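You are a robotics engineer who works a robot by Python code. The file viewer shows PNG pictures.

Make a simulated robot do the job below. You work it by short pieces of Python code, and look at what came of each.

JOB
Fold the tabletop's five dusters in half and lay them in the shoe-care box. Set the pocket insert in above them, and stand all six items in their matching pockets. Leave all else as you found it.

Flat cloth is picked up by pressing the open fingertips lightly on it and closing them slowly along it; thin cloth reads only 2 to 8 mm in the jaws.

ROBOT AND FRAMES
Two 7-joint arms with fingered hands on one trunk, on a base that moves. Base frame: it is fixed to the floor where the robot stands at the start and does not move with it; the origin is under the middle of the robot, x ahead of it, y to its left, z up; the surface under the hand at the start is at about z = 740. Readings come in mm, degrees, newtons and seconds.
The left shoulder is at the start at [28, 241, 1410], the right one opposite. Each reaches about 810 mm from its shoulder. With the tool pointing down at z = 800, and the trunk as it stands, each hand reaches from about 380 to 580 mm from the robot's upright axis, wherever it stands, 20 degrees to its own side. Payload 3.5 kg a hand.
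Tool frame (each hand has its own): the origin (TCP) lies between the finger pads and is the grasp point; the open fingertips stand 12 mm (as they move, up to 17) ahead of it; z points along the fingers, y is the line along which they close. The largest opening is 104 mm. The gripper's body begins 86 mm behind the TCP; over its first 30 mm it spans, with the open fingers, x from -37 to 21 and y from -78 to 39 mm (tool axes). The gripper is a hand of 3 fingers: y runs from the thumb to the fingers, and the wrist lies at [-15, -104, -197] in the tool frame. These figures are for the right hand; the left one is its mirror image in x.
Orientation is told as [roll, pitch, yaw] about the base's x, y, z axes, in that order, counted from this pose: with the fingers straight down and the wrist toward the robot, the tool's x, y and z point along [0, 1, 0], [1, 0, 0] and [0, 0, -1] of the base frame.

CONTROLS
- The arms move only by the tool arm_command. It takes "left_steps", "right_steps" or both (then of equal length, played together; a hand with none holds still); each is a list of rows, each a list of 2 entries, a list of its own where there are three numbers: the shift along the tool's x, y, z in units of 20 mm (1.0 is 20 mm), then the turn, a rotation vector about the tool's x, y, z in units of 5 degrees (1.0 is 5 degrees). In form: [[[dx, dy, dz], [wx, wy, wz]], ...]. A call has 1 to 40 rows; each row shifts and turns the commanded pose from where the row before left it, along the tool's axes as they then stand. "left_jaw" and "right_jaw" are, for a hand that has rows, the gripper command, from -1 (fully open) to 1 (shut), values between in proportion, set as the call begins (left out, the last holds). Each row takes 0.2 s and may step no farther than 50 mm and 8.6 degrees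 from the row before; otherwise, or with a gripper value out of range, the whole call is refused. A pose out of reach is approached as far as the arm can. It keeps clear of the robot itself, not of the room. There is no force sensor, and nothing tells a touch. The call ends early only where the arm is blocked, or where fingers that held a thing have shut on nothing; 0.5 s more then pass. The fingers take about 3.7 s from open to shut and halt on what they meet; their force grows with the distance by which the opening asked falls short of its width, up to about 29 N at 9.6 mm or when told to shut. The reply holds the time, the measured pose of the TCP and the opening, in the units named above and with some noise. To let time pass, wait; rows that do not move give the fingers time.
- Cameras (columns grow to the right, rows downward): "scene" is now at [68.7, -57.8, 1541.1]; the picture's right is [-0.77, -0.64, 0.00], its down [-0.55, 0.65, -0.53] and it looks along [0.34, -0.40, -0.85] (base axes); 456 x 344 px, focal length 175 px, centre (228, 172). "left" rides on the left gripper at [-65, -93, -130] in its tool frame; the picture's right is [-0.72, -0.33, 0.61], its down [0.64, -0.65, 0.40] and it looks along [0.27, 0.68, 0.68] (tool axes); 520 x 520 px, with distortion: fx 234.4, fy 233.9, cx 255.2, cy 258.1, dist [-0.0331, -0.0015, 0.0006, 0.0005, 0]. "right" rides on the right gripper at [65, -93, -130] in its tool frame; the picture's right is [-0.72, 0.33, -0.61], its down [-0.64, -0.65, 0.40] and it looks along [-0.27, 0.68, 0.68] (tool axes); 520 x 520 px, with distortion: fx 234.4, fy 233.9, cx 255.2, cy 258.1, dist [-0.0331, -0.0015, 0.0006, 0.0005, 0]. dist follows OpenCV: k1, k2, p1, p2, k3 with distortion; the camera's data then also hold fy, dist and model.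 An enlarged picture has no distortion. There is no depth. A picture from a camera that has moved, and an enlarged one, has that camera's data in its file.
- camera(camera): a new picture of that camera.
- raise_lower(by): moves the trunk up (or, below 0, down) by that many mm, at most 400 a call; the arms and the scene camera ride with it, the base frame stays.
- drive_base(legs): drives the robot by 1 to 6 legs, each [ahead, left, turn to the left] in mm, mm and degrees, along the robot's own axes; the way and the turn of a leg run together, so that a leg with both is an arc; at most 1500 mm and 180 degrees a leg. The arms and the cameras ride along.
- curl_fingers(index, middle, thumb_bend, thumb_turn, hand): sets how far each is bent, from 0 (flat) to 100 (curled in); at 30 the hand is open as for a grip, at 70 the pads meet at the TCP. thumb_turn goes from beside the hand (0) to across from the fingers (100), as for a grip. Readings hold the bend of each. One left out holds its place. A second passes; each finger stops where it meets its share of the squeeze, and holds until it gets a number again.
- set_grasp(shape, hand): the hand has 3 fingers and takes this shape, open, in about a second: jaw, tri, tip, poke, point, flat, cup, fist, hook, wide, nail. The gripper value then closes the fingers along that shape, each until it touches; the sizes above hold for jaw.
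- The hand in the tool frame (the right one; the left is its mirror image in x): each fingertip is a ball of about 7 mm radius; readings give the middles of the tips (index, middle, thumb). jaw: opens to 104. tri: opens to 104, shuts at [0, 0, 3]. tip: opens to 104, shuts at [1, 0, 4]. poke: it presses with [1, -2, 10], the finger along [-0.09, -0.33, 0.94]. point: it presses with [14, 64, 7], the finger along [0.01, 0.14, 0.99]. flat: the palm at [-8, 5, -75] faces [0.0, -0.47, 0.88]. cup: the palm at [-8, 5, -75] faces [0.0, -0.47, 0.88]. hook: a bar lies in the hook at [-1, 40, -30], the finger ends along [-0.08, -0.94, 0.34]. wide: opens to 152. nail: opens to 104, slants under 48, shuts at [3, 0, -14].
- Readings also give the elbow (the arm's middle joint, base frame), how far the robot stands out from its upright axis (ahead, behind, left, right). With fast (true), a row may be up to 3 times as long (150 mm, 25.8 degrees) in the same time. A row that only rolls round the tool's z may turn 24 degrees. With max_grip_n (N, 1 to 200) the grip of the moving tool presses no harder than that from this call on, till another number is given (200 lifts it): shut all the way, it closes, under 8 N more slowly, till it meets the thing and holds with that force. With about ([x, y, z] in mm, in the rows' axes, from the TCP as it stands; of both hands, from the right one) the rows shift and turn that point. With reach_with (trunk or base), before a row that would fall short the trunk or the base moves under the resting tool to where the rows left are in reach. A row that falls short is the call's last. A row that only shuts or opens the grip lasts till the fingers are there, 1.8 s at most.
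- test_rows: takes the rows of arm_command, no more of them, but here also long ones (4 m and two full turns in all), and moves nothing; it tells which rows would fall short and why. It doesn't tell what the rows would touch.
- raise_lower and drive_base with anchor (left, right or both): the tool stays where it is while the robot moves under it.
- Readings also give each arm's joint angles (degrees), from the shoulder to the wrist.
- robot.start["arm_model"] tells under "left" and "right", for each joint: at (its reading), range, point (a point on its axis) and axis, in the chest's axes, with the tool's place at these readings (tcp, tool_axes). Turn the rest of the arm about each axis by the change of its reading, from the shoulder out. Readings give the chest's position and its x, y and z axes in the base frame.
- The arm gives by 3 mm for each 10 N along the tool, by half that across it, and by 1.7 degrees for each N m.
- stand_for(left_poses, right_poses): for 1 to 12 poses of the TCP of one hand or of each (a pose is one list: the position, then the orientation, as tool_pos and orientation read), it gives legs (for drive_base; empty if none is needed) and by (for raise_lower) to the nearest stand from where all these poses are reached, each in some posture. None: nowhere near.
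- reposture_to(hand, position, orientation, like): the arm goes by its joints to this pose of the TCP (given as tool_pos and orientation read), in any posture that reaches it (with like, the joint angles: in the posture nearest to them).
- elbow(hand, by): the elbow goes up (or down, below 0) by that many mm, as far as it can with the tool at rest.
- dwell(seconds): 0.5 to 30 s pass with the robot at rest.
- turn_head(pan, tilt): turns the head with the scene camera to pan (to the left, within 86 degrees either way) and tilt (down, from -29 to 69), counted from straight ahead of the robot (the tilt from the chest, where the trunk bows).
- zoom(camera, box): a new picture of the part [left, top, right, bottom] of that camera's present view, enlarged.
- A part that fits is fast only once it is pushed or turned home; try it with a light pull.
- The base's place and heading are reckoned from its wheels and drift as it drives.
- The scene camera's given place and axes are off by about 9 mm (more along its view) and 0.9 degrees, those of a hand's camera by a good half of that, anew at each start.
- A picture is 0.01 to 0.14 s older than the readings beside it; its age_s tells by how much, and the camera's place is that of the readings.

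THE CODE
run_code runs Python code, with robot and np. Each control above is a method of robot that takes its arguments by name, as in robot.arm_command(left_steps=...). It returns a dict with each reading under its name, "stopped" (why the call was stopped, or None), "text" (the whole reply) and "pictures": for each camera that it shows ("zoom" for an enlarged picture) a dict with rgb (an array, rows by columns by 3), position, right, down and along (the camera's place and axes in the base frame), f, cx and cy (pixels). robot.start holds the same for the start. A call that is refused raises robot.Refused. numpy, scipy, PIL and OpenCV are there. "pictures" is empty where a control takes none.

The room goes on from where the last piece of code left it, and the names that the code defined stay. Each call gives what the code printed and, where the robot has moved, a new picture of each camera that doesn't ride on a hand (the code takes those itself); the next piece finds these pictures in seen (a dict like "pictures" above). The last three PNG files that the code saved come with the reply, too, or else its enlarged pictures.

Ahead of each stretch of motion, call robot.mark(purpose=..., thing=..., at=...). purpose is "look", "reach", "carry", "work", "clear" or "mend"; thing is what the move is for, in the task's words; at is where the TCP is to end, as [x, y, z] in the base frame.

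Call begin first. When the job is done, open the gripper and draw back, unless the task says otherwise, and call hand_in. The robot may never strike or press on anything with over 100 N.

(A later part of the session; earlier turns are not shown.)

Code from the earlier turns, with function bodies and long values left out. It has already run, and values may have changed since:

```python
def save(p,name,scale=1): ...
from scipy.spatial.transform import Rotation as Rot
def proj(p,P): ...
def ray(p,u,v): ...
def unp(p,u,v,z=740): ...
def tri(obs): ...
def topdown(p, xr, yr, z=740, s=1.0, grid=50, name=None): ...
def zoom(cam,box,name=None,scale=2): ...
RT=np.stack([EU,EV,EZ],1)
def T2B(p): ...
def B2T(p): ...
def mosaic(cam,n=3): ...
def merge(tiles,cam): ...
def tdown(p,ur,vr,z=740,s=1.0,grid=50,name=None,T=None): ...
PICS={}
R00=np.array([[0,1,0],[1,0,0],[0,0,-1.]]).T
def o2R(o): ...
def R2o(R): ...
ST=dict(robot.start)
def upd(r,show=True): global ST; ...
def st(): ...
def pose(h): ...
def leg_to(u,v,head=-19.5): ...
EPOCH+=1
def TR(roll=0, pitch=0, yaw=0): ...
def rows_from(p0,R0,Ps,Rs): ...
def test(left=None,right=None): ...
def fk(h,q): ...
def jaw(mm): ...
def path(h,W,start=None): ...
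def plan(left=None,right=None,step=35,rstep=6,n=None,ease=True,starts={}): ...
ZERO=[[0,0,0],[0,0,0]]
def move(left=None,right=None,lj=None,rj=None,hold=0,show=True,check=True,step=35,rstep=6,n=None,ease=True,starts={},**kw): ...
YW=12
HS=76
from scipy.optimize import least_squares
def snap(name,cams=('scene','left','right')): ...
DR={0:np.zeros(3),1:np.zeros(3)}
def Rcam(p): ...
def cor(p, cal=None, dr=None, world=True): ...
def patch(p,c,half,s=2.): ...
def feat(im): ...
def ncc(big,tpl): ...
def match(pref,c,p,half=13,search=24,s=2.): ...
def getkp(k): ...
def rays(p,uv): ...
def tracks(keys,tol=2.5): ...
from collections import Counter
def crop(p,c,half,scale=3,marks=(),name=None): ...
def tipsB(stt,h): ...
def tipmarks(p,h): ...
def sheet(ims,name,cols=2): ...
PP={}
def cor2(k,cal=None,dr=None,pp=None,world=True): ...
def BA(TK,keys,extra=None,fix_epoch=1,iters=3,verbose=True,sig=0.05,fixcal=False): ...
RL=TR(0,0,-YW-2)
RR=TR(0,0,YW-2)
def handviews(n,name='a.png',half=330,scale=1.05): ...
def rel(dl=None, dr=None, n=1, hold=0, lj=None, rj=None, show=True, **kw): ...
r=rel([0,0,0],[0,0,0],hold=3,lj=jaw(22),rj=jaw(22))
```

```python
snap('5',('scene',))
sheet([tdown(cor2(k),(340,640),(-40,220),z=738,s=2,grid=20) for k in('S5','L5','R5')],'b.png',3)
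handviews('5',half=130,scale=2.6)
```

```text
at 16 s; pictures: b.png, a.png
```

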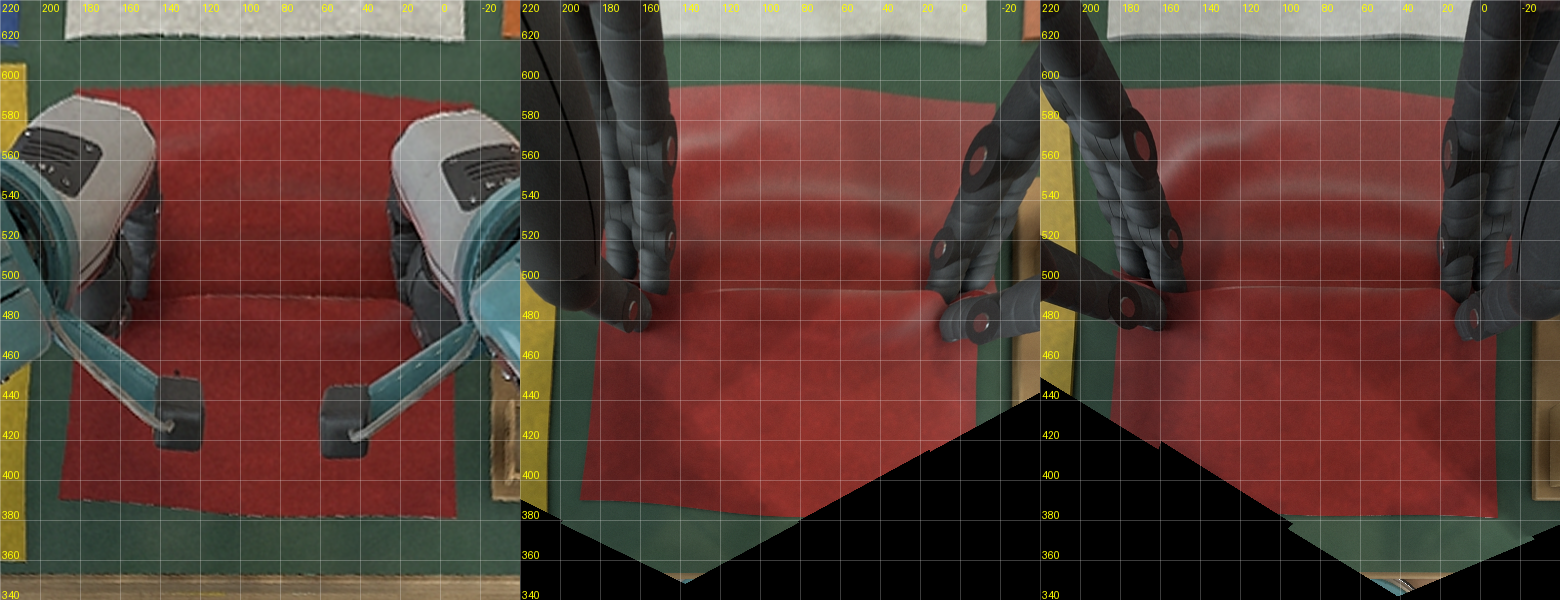

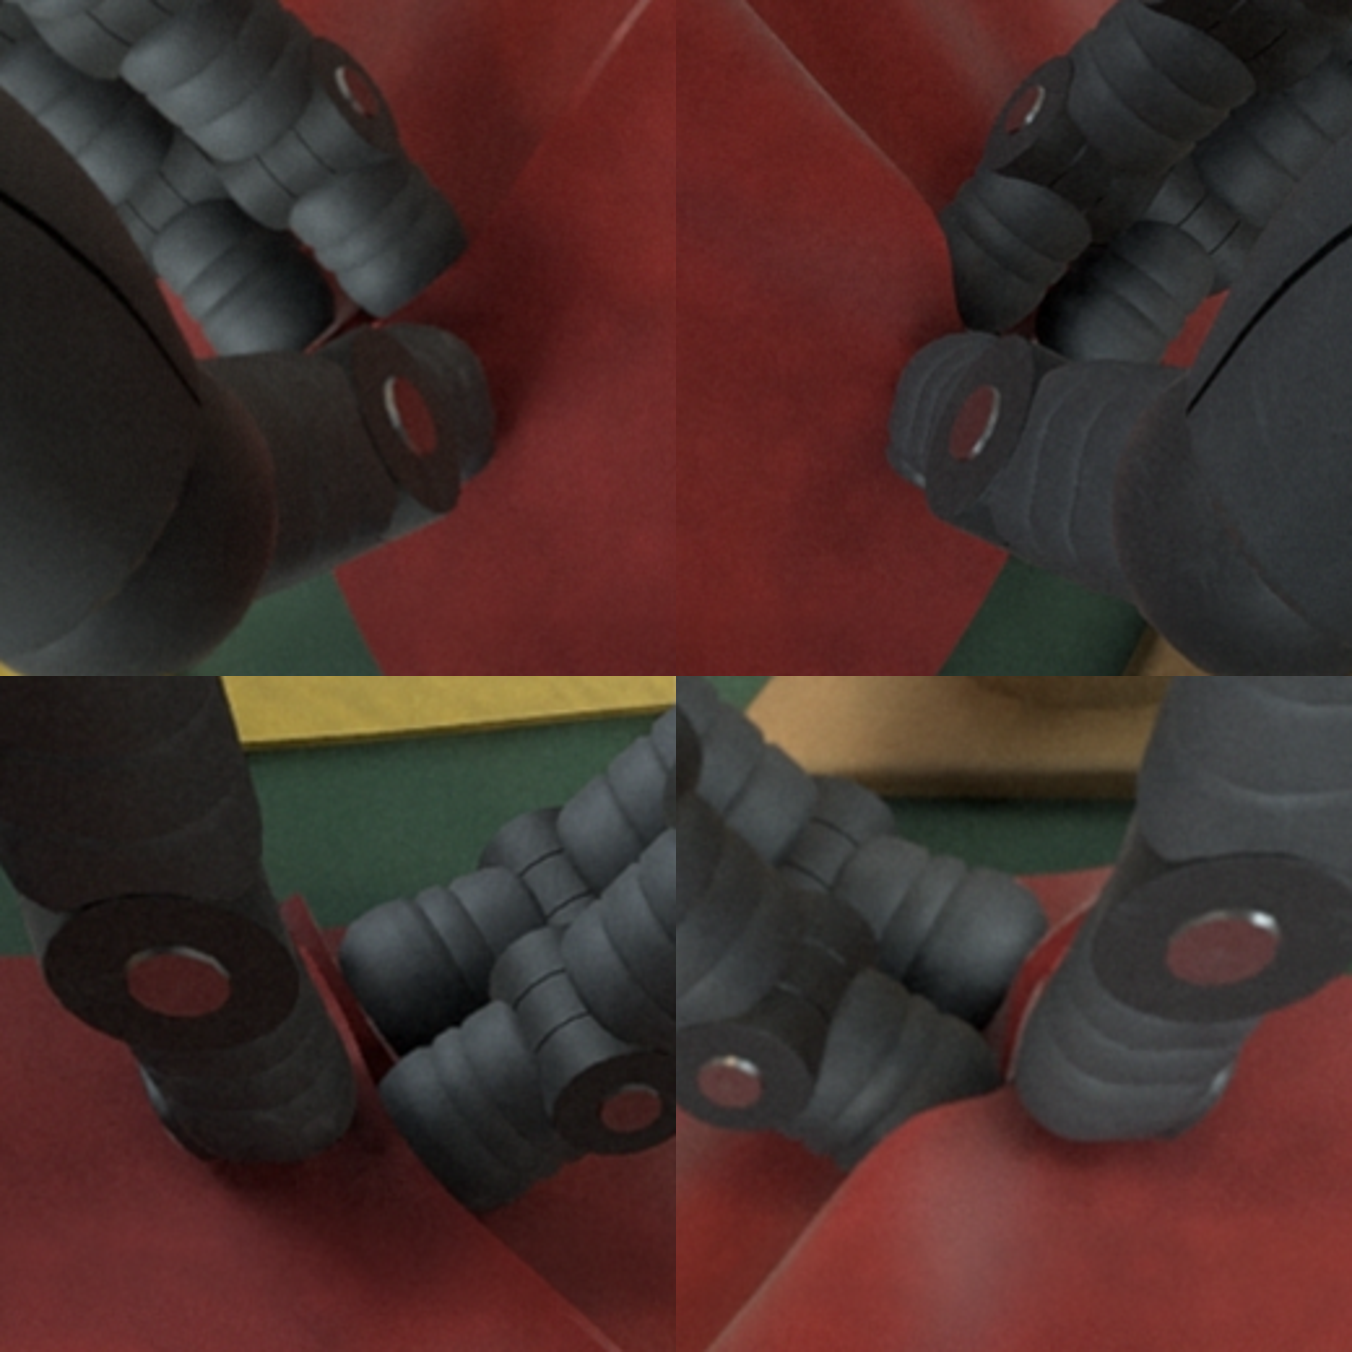

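```python
r=rel([0,0,0],[0,0,0],hold=1,lj=1,rj=1)
robot.mark(purpose='work',thing='red duster (fold in half)',at=T2B([500,85,945]).tolist())
RL=TR(0,0,-YW);RR=TR(0,0,YW)
move(left=[([487,160.5,800],TR(0,0,-YW-2)),([500,161,945],RL)],right=[([481.5,9,800],TR(0,0,YW-2)),([500,9,945],RR)],step=22)
print(ST['left_fingertips'],ST['right_fingertips'])
snap('6');handviews('6',half=600,scale=0.6)
crop(PICS['S6'],(800,700),350,1.6,name='b.png')
```

```text
t 16.9 stopped: None | base [80.2, 71.6, -19.9] chest [126.0, 51.9, 1190.7] pitch 8.0 travel [-285.0, 469.0] out [490.0, 240.0, 420.0, 360.0]
  left uvz [487.3 160.2 751.2] ori [-0.1, -0.1, -33.2] open 4.8 bend [71.0, 71.0, 68.0, 100.0] q [34.4, 27.5, -63.7, 109.5, 6.1, -73.0, 54.8] elb [258.3 447.9 943. ]
  right uvz [482.1   7.6 751.4] ori [-0.1, -0.3, -9.3] open 5.2 bend [71.0, 70.0, 68.0, 100.0] q [14.0, 14.1, -38.5, 111.3, -4.4, -74.9, 32.2] elb [ 174.6 -205.5  895. ]
  tips [[-6.3, 4.6, 3.1], [11.0, 5.9, 1.0], [0.2, -6.8, 1.1]] [[7.7, 7.0, 3.4], [-10.0, 7.1, 2.6], [2.2, -7.2, 1.2]]
t 19.8 stopped: None | base [80.2, 71.6, -19.9] chest [126.7, 52.0, 1190.3] pitch 8.1 travel [-285.0, 469.0] out [500.0, 240.0, 410.0, 360.0]
  left uvz [499.8 161.6 941.9] ori [-0.1, 0.0, -31.6] open 0.0 bend [70.0, 71.0, 69.0, 100.0] q [52.7, 23.5, -52.4, 126.6, 25.9, -104.8, 53.2] elb [336.8 430.1 997. ]
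  right uvz [499.6  10.3 941.4] ori [0.4, 0.6, -7.4] open 0.0 bend [70.0, 72.0, 70.0, 100.0] q [40.7, 13.9, -38.0, 127.0, 15.8, -110.3, 36.1] elb [ 300.5 -204.4  949. ]
   err left [-0.2  0.6 -3.1]
   err right [-0.4  1.3 -3.6]
[[-6.1, 3.7, 3.7], [10.2, 4.5, 2.7], [1.1, -6.2, 2.2]] [[7.4, 5.8, 3.6], [-11.8, 1.6, 1.9], [1.0, -6.5, 1.8]]
at 20 s; pictures: scene, a.png, b.png
```

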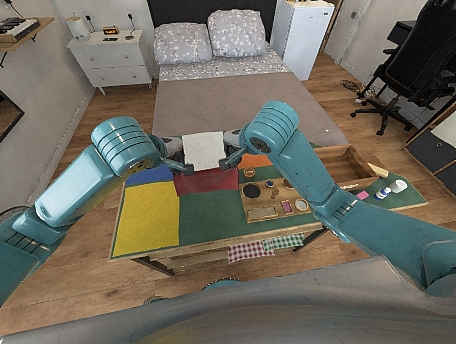

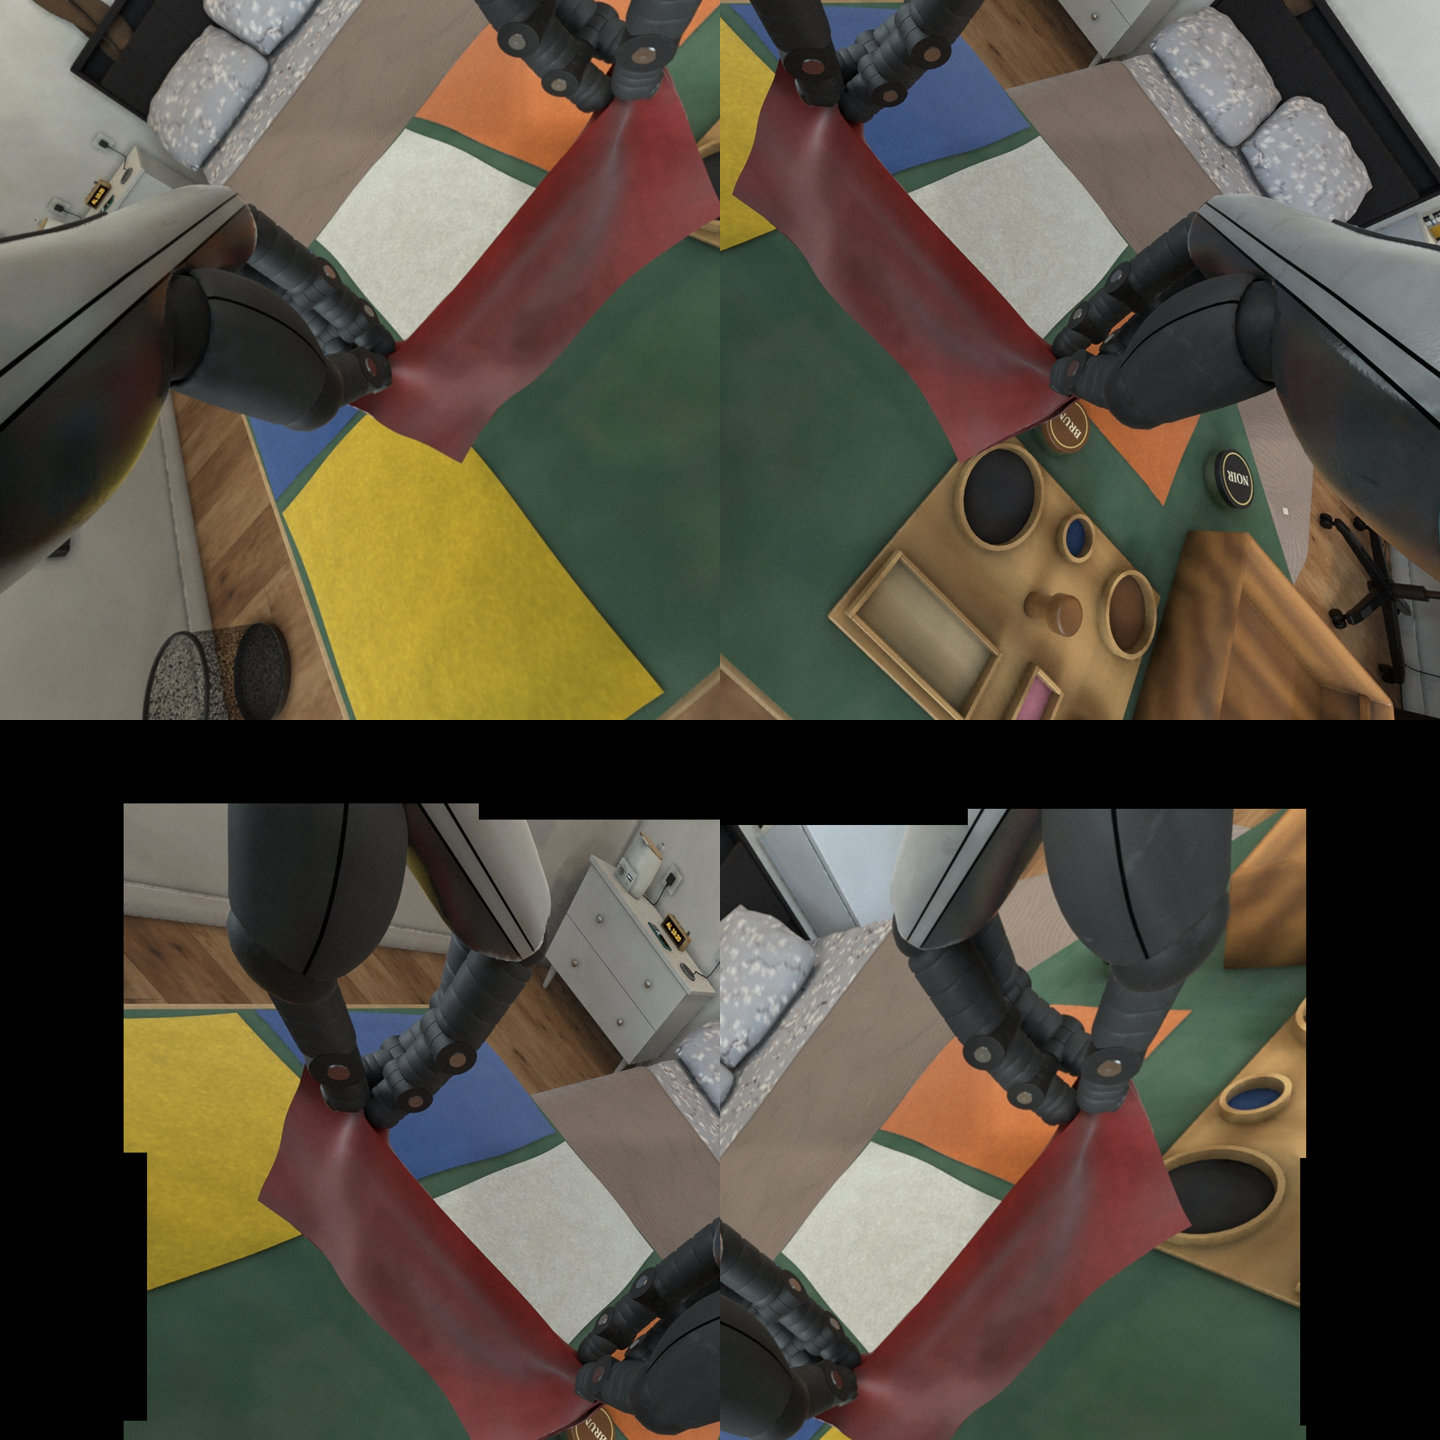

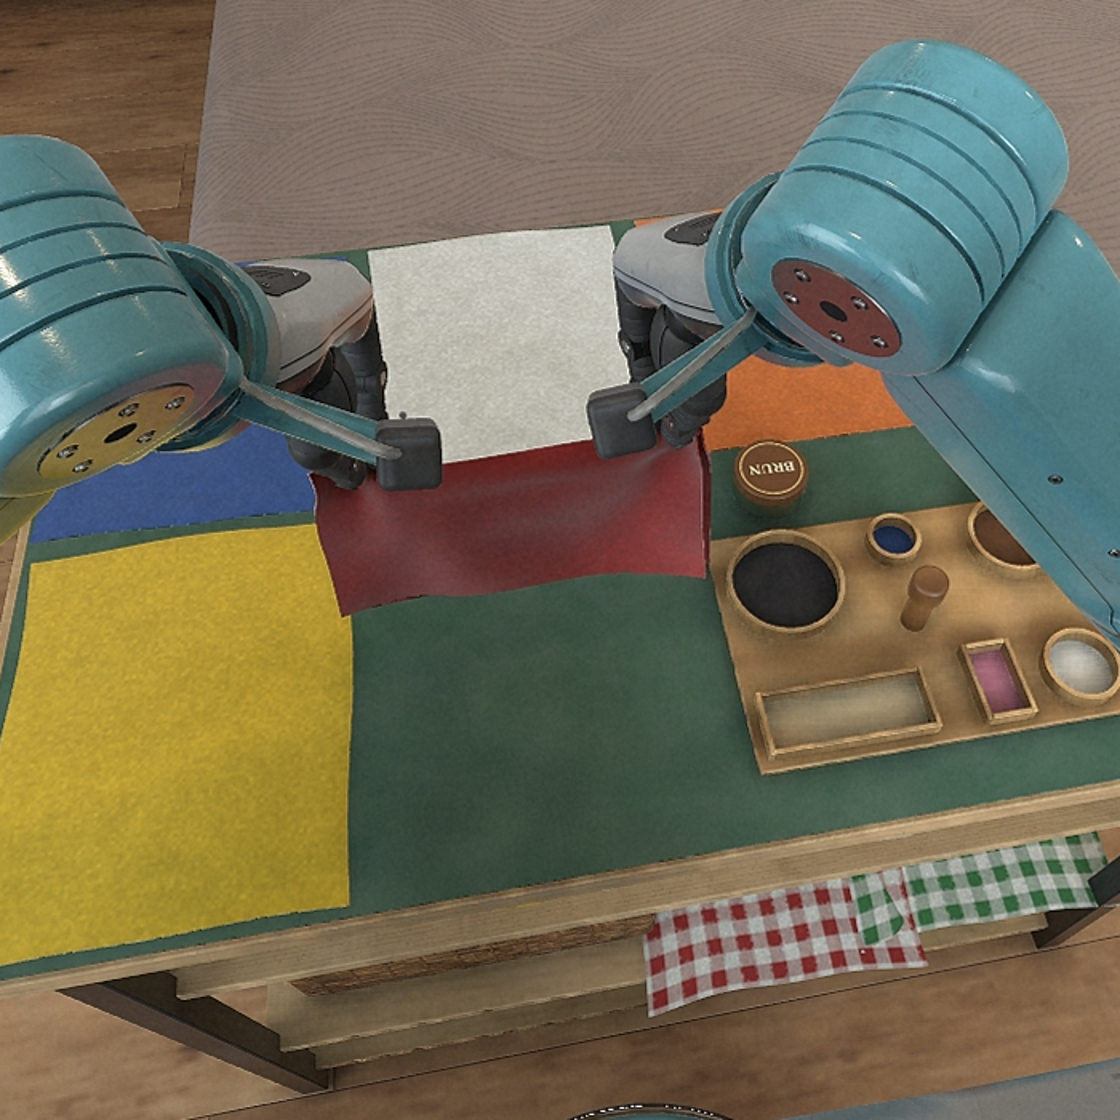

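```python
def hv2px(k,h,x,y,half,scale):
    q=cor2(k,world=False);c=proj(q,np.array(q['state'][h+'_tool_pos']))[0]
    return (cor2(k),int(c[0]-half)+x/scale-.5,int(c[1]-half)+y/scale-.5)
X,r=tri([hv2px('L6','left',461,462,600,.6),hv2px('R6','left',258,478,600,.6),(cor2('S6'),450+342/1.6,350+615/1.6)]);print('low left',B2T(X),r)
X,r=tri([hv2px('R6','right',239,462,600,.6),hv2px('L6','right',471,506,600,.6),(cor2('S6'),450+704/1.6,350+577/1.6)]);print('low right',B2T(X),r)
sheet([tdown(cor2(k),(430,640),(-540,-260),z=812,s=2.5,grid=20) for k in('S2','S3','R0','R1')],'a.png',2)
sheet([tdown(cor2(k),(430,640),(-540,-260),z=737,s=2.5,grid=20) for k in('S2','S3','R0','R1')],'b.png',2)
```

```text
low left [481.1 188.5 831.9] [0.4 0.5 0.3]
low right [471.   -4.8 831.6] [0.5 0.3 0.1]
at 20 s; pictures: a.png, b.png
```

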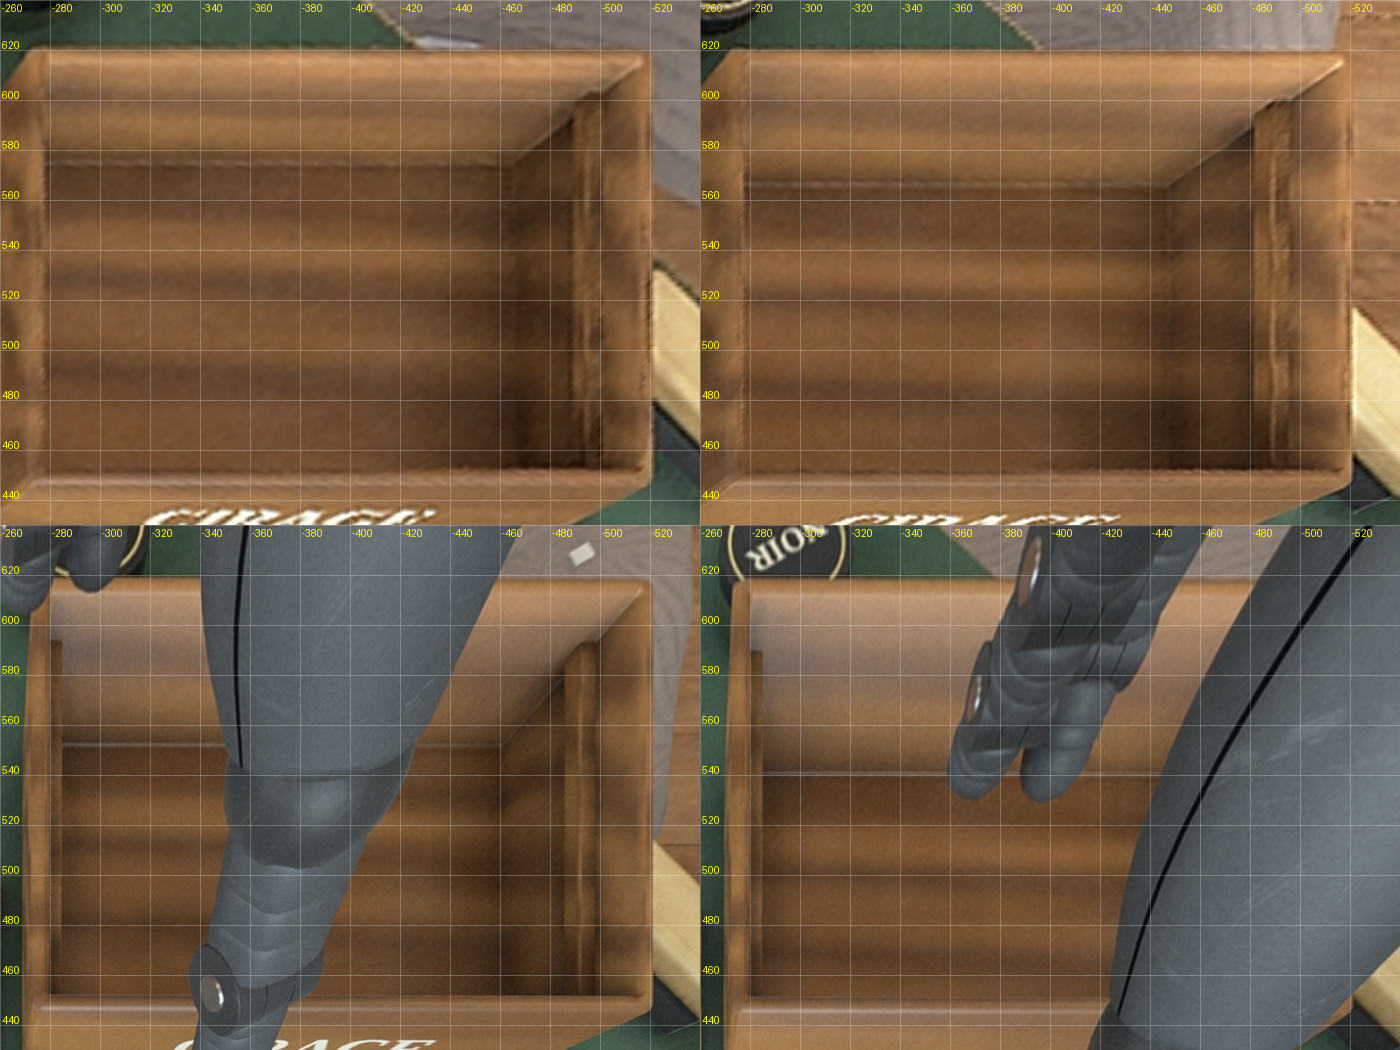

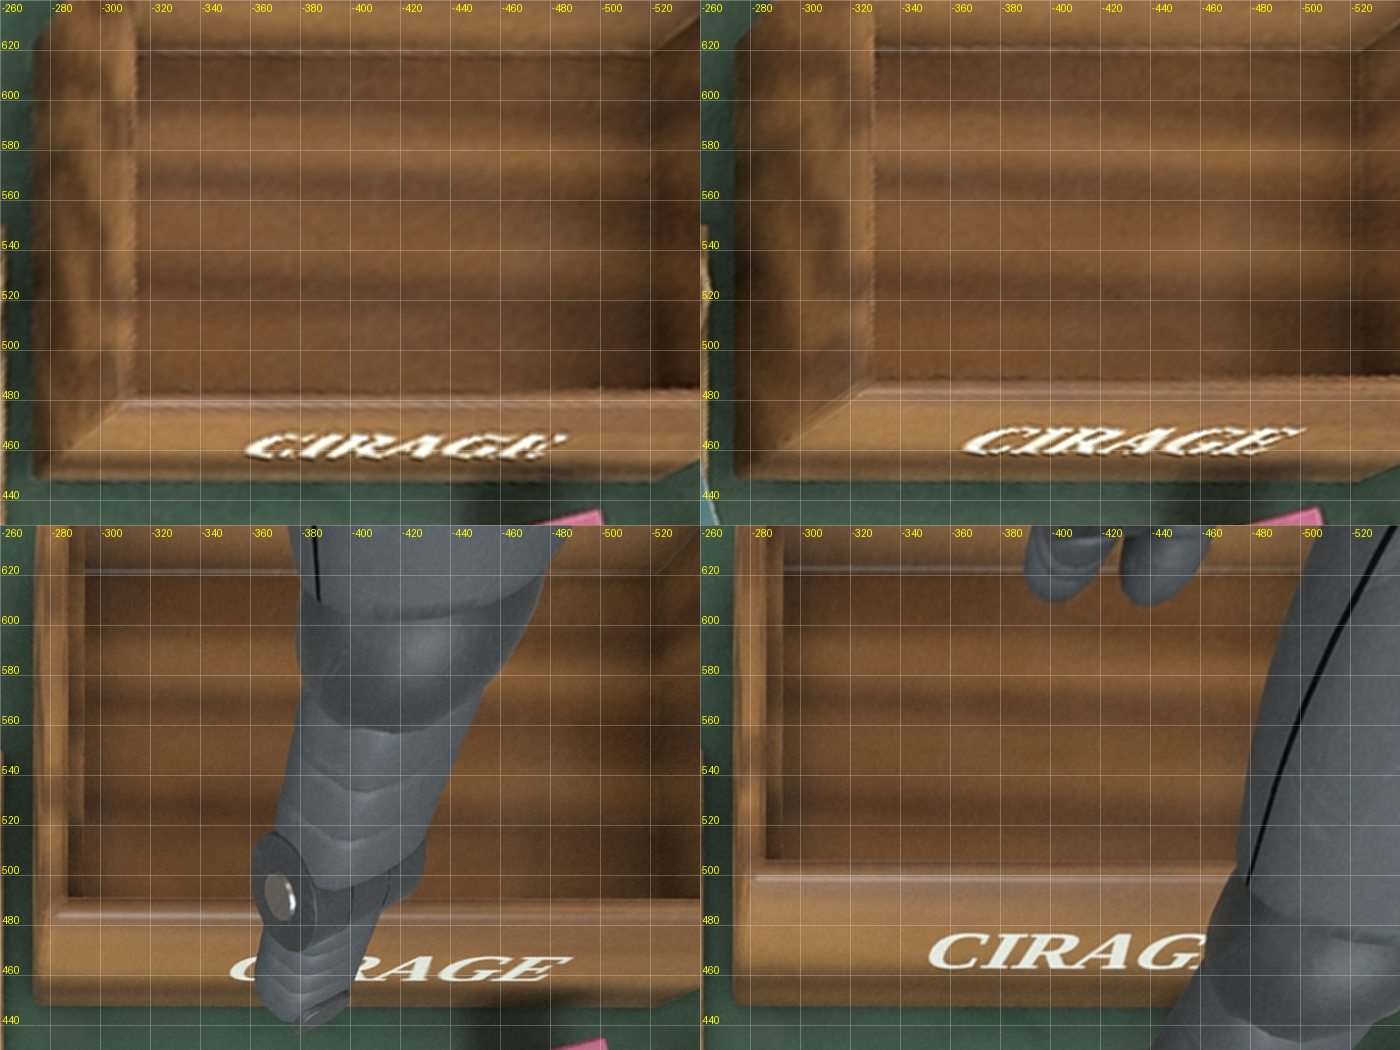

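```python
def totool(stt,h,X): return (np.asarray(X)-np.array(stt[h+'_tool_pos']))@o2R(stt[h+'_orientation'])
s5=PICS['L5']['state']
for n,a,b in(('DIP',(362,274),(450,386)),('PIP',(307,218),(514,331)),('thumbIP',(379,383),(302,346)),('palm tip',(192,133),(590,187))):
    X,r=tri([hv2px('L5','left',*a,420,.85),hv2px('R5','left',*b,420,.85)]);print(n,totool(s5,'left',X),r)
def toolview(k,h,x,name=None,s=3.,yr=(-100,80),zr=(-150,30)):
    q=cor2(k,world=False);stt=q['state'];p=np.array(stt[h+'_tool_pos']);R=o2R(stt[h+'_orientation'])
    return tdown(q,(-zr[1],-zr[0]),(-yr[1],-yr[0]),z=x,s=s,grid=20,T=lambda P:np.c_[P[:,2],-P[:,1],-P[:,0]]@R.T+p)
sheet([toolview('R6','left',-6),toolview('L6','right',6),toolview('S1','right',0),toolview('S0','right',0)],'a.png')
```

```text
DIP [-17.2  15.7  -9.2] [0.3 0.3]
PIP [-18.7  26.3 -31.3] [0.1 0.1]
thumbIP [ -9.9 -19.5 -13.2] [0. 0.]
palm tip [-22.   24.6 -74.3] [0.3 0.3]
at 20 s; pictures: a.png
```

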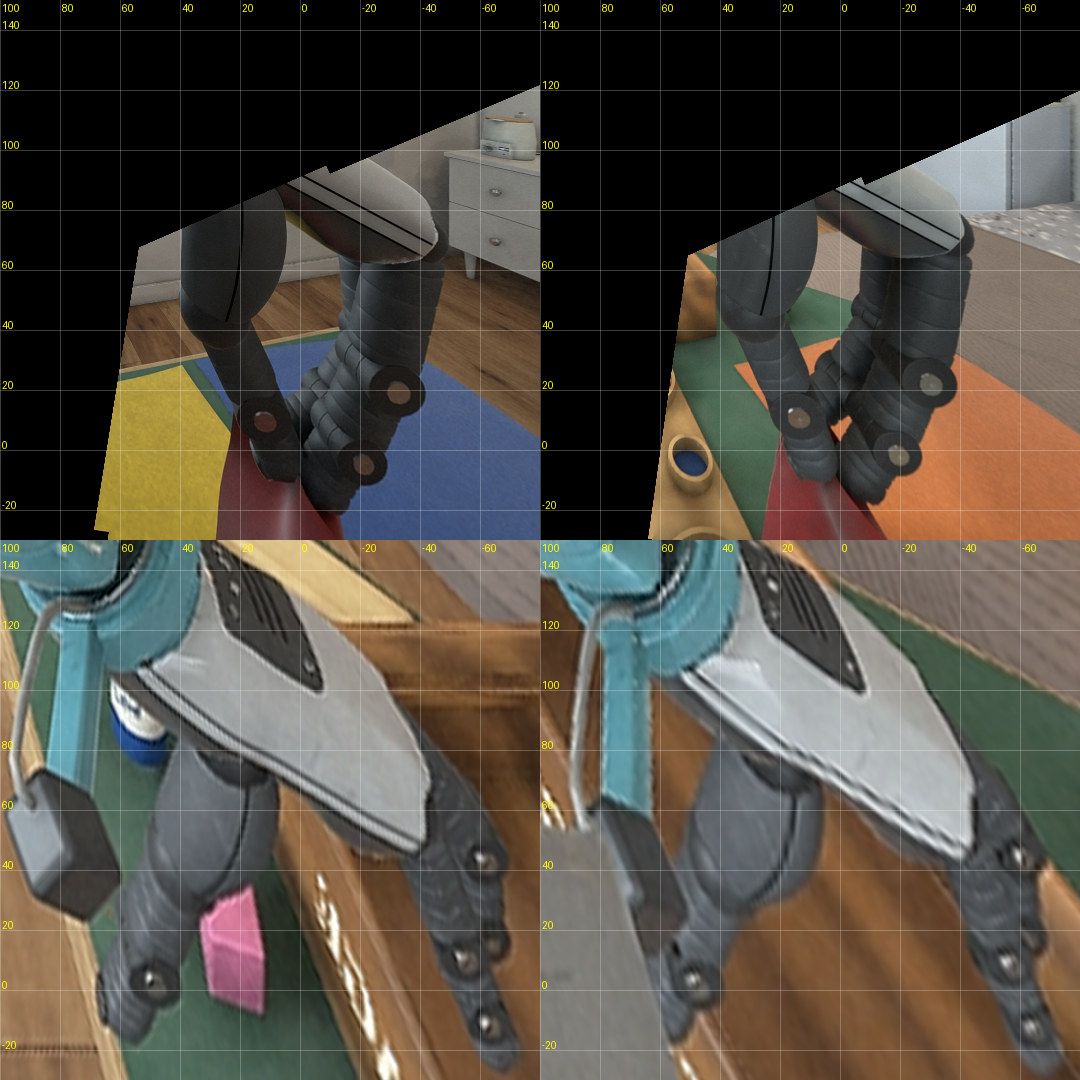

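```python
robot.mark(purpose='carry',thing='red duster',at=T2B([415,-399,942]).tolist())
def drive(u,v,head=-19.5,**kw):
    global EPOCH
    lg=leg_to(u,v,head)
    if abs(lg[2])<0.6: 
        lg=leg_to(u,v,ST['robot x, y, heading'][2]);lg[2]=0.
    r=upd(robot.drive_base(legs=[lg],**kw));EPOCH+=1;DR[EPOCH]=DR[EPOCH-1].copy()
    print('base uv',B2T(ST['robot x, y, heading'][:2]+[0]));return r
drive(-33,-392)
snap('7')
def locate(n,refs,cams='SLR',verbose=False):
    ks=[c+n for c in cams if c+n in PICS]
    tk=[t for t in tracks(refs+ks,tol=3.5) if any(k in t for k in ks)]
    e=PICS[ks[0]]['epoch']
    # refs stay as they are: triangulate with the refs, then solve the base's drift
    A=[]
    for t in tk:
        o=[(cor2(k),*uv) for k,uv in t.items() if k in refs]
        if len(o)<2: continue
        X,res=tri(o)
        d=np.array([ray(*x) for x in o]);ang=np.degrees(np.arccos(np.clip((d@d.T).min(),-1,1)))
        if ang<5 or res.max()>np.linalg.norm(X-o[0][0]['position'])*0.0015: continue
        for k in ks:
            if k in t: A.append((k,t[k],X))
    def f(x,raw=False):
        out=[]
        for i,k in enumerate(ks):
            a=[z for z in A if z[0]==k]
            if not a: continue
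            q=cor2(k,dr=x[:3],pp=x[3+6*i:9+6*i]);D=rays(q,np.array([z[1] for z in a]));V=np.array([z[2] for z in a])-q['position']
            out.append(np.degrees(np.cross(D,V/np.linalg.norm(V,axis=1,keepdims=True))).ravel()/0.05)
        out=np.concatenate(out)
        if raw: return out
        return np.r_[np.sign(out)*np.sqrt(4*np.log1p((out/2)**2)),x[3:]/np.tile([.7,.7,.7,.1,.1,.1],len(ks))]
    x=np.r_[DR[e],np.zeros(6*len(ks))]
    x[:3]=least_squares(lambda y:f(np.r_[y,x[3:]],True),x[:3],loss='soft_l1').x
    x=least_squares(f,x).x
    DR[e]=x[:3]
    for i,k in enumerate(ks): PP[k]=x[3+6*i:9+6*i]
    print('drift',np.round(DR[e],2).tolist(),Counter(z[0] for z in A),'med deg %.3f'%(np.median(np.abs(f(x,True)))*.05),[np.round(PP[k],2).tolist() for k in ks] if verbose else '')
REFS=['S0','R0','L1','R1','R2','L2','S3']
locate('7',REFS,verbose=True)
sheet([tdown(cor2(k),(380,660),(-560,-240),z=810,s=2,grid=20) for k in('S7','L7','R7')],'a.png',2)
save(PICS['S7'],'b.png',0.8)
```

```text
t 23.1 stopped: None | base [-161.3, -371.7, -19.3] chest [-112.0, -385.5, 1190.2] pitch 8.1 travel [-284.0, 470.0] out [500.0, 240.0, 410.0, 360.0]
  left uvz [ 420.4 -328.4  941.6] ori [-0.1, 0.1, -31.1] open 0.0 bend [70.0, 71.0, 69.0, 100.0] q [52.7, 23.4, -52.4, 126.6, 25.8, -104.9, 53.3] elb [255.1 -61.4 996. ]
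  right uvz [ 421.6 -479.9  941.1] ori [0.4, 0.7, -7.0] open 0.0 bend [69.0, 72.0, 70.0, 100.0] q [40.6, 13.9, -37.9, 126.9, 15.8, -110.2, 36.1] elb [ 222.3 -696.7  949. ]
base uv [ -28.  -404.2    0. ]
drift [-0.63, -2.11, 0.13] Counter({'R7': 551, 'S7': 515, 'L7': 381}) med deg 0.008 [[-0.02, -0.14, 0.44, -0.02, -0.01, -0.01], [0.63, -0.22, 0.23, 0.01, 0.0, 0.02], [-0.61, 0.35, -0.35, -0.01, -0.02, -0.0]]
at 23 s; pictures: scene, a.png, b.png
```

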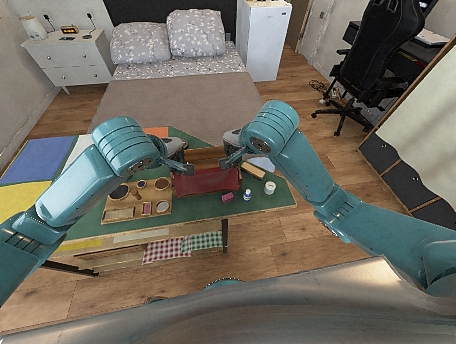

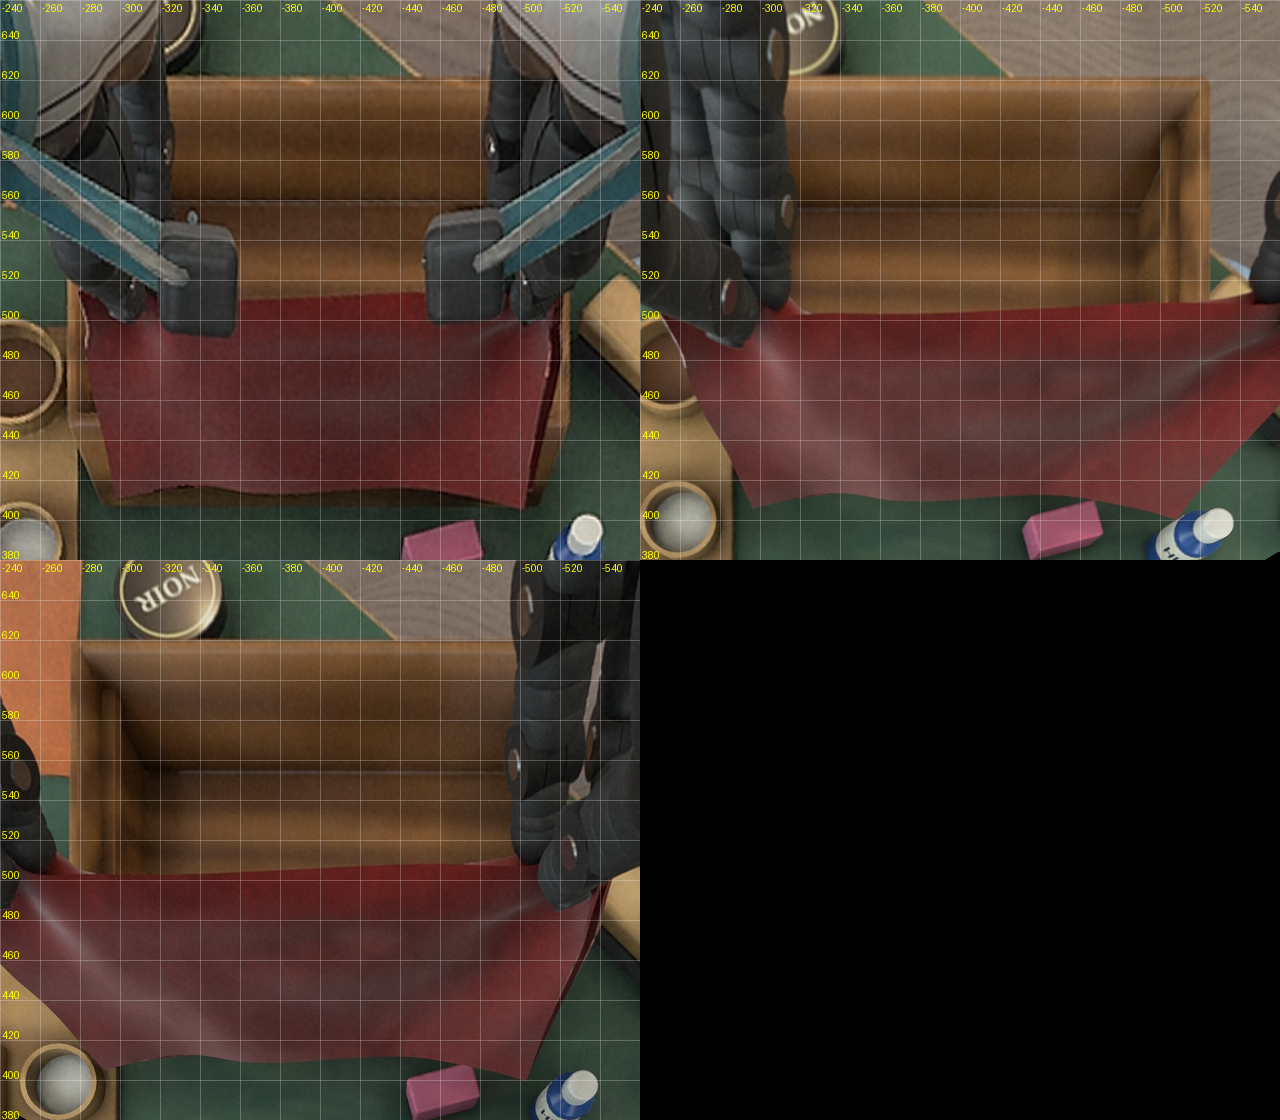

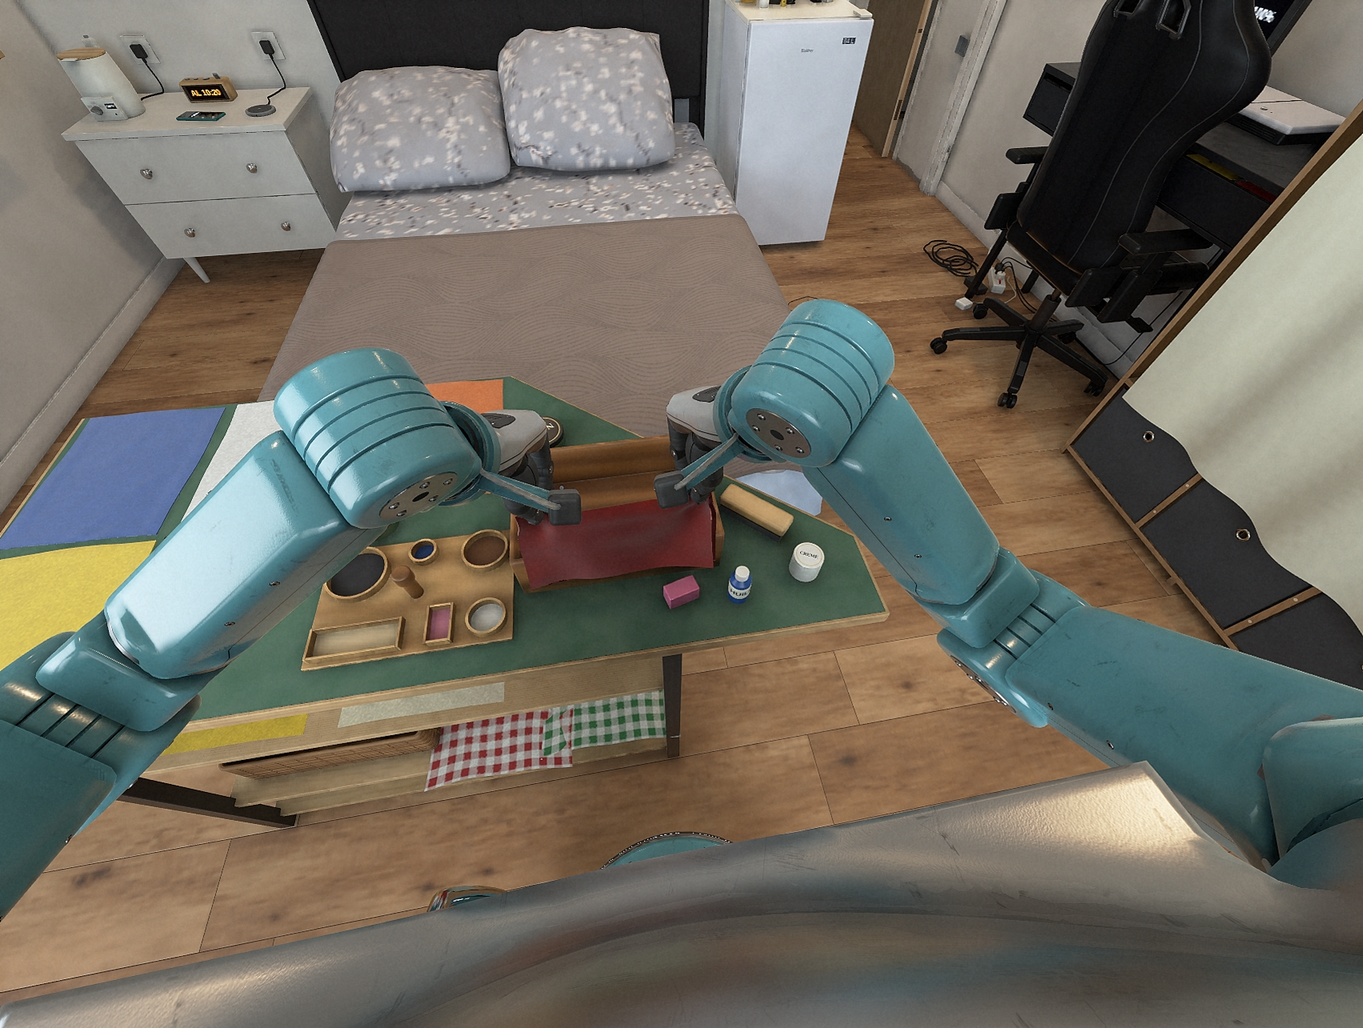

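```python
def W2O(p):
    d=DR[EPOCH];b=B2T(ST['robot x, y, heading'][:2]+[0]);Z=Rot.from_rotvec([0,0,np.radians(d[2])]).as_matrix()
    return Z.T@(np.asarray(p,float)-b-[d[0],d[1],0])+b
def O2W(p):
    d=DR[EPOCH];b=B2T(ST['robot x, y, heading'][:2]+[0]);Z=Rot.from_rotvec([0,0,np.radians(d[2])]).as_matrix()
    return Z@(np.asarray(p,float)-b)+b+[d[0],d[1],0]
def wpos(h): return O2W(B2T(ST[h+'_tool_pos']))
CMD={}
def go(left=None,right=None,cmd=(),**kw):
    # waypoints in the table's own frame; cmd = hands that start from their last commanded pose (after a contact)
    Z=Rot.from_rotvec([0,0,-np.radians(DR[EPOCH][2])]).as_matrix()
    cv=lambda W: None if W is None else [(W2O(p),None if R is None else Z@R) for p,R in W]
    L,Rr=cv(left),cv(right)
    st_={h:CMD[h] for h in cmd}
    ends={h:path(h,W,st_.get(h)) for h,W in(('left',L),('right',Rr)) if W is not None}
    r=move(left=L,right=Rr,starts=st_,**kw)
    for h,(Ps,Rs) in ends.items(): CMD[h]=(Ps[-1],Rs[-1])
    return r
def mark(purpose,thing,p): robot.mark(purpose=purpose,thing=thing,at=T2B(W2O(p)).tolist())
def HR(h,pitch=0,yaw=YW):
    # pitch>0: fingers lean away from the robot
    s=-1 if h=='left' else 1
    return RT@Rot.from_euler('y',-pitch,degrees=True).as_matrix()@Rot.from_euler('z',s*yaw,degrees=True).as_matrix()@R00
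print(B2T(HR('left',15)[:,2]*100))
def both(W,vc,hs=HS):
    return dict(left=[([u,vc+hs,z],HR('left',p)) for u,z,p in W],right=[([u,vc-hs,z],HR('right',p)) for u,z,p in W])
VB=-399.5
mark('carry','red duster',[574,VB,775])
go(**both([(420,895,3),(475,870,10),(530,822,15)],VB),step=22)
snap('8');handviews('8',half=600,scale=0.6)
crop(PICS['S8'],(780,680),250,2.2,name='b.png')
```

```text
[ 25.9  -0.  -96.6]
t 25.9 stopped: None | base [-161.6, -372.1, -19.3] chest [-112.7, -386.2, 1190.9] pitch 8.0 travel [-284.0, 470.0] out [600.0, 240.0, 410.0, 370.0]
  left uvz [ 530.7 -323.7  821.8] ori [3.2, -14.8, -32.0] open 0.0 bend [70.0, 71.0, 69.0, 100.0] q [44.9, 24.6, -60.4, 100.2, 2.3, -65.3, 52.6] elb [223.1 -57.8 969. ]
  right uvz [ 530.3 -475.   822.2] ori [-3.3, -14.7, -7.1] open 0.0 bend [69.0, 72.0, 70.0, 100.0] q [33.9, 16.1, -44.6, 100.2, -2.6, -66.1, 37.5] elb [ 190.6 -705.9  931. ]
   err left [-0.1 -1.1 -0.2]
   err right [-0.2 -0.4  0.2]
at 26 s; pictures: scene, a.png, b.png
```

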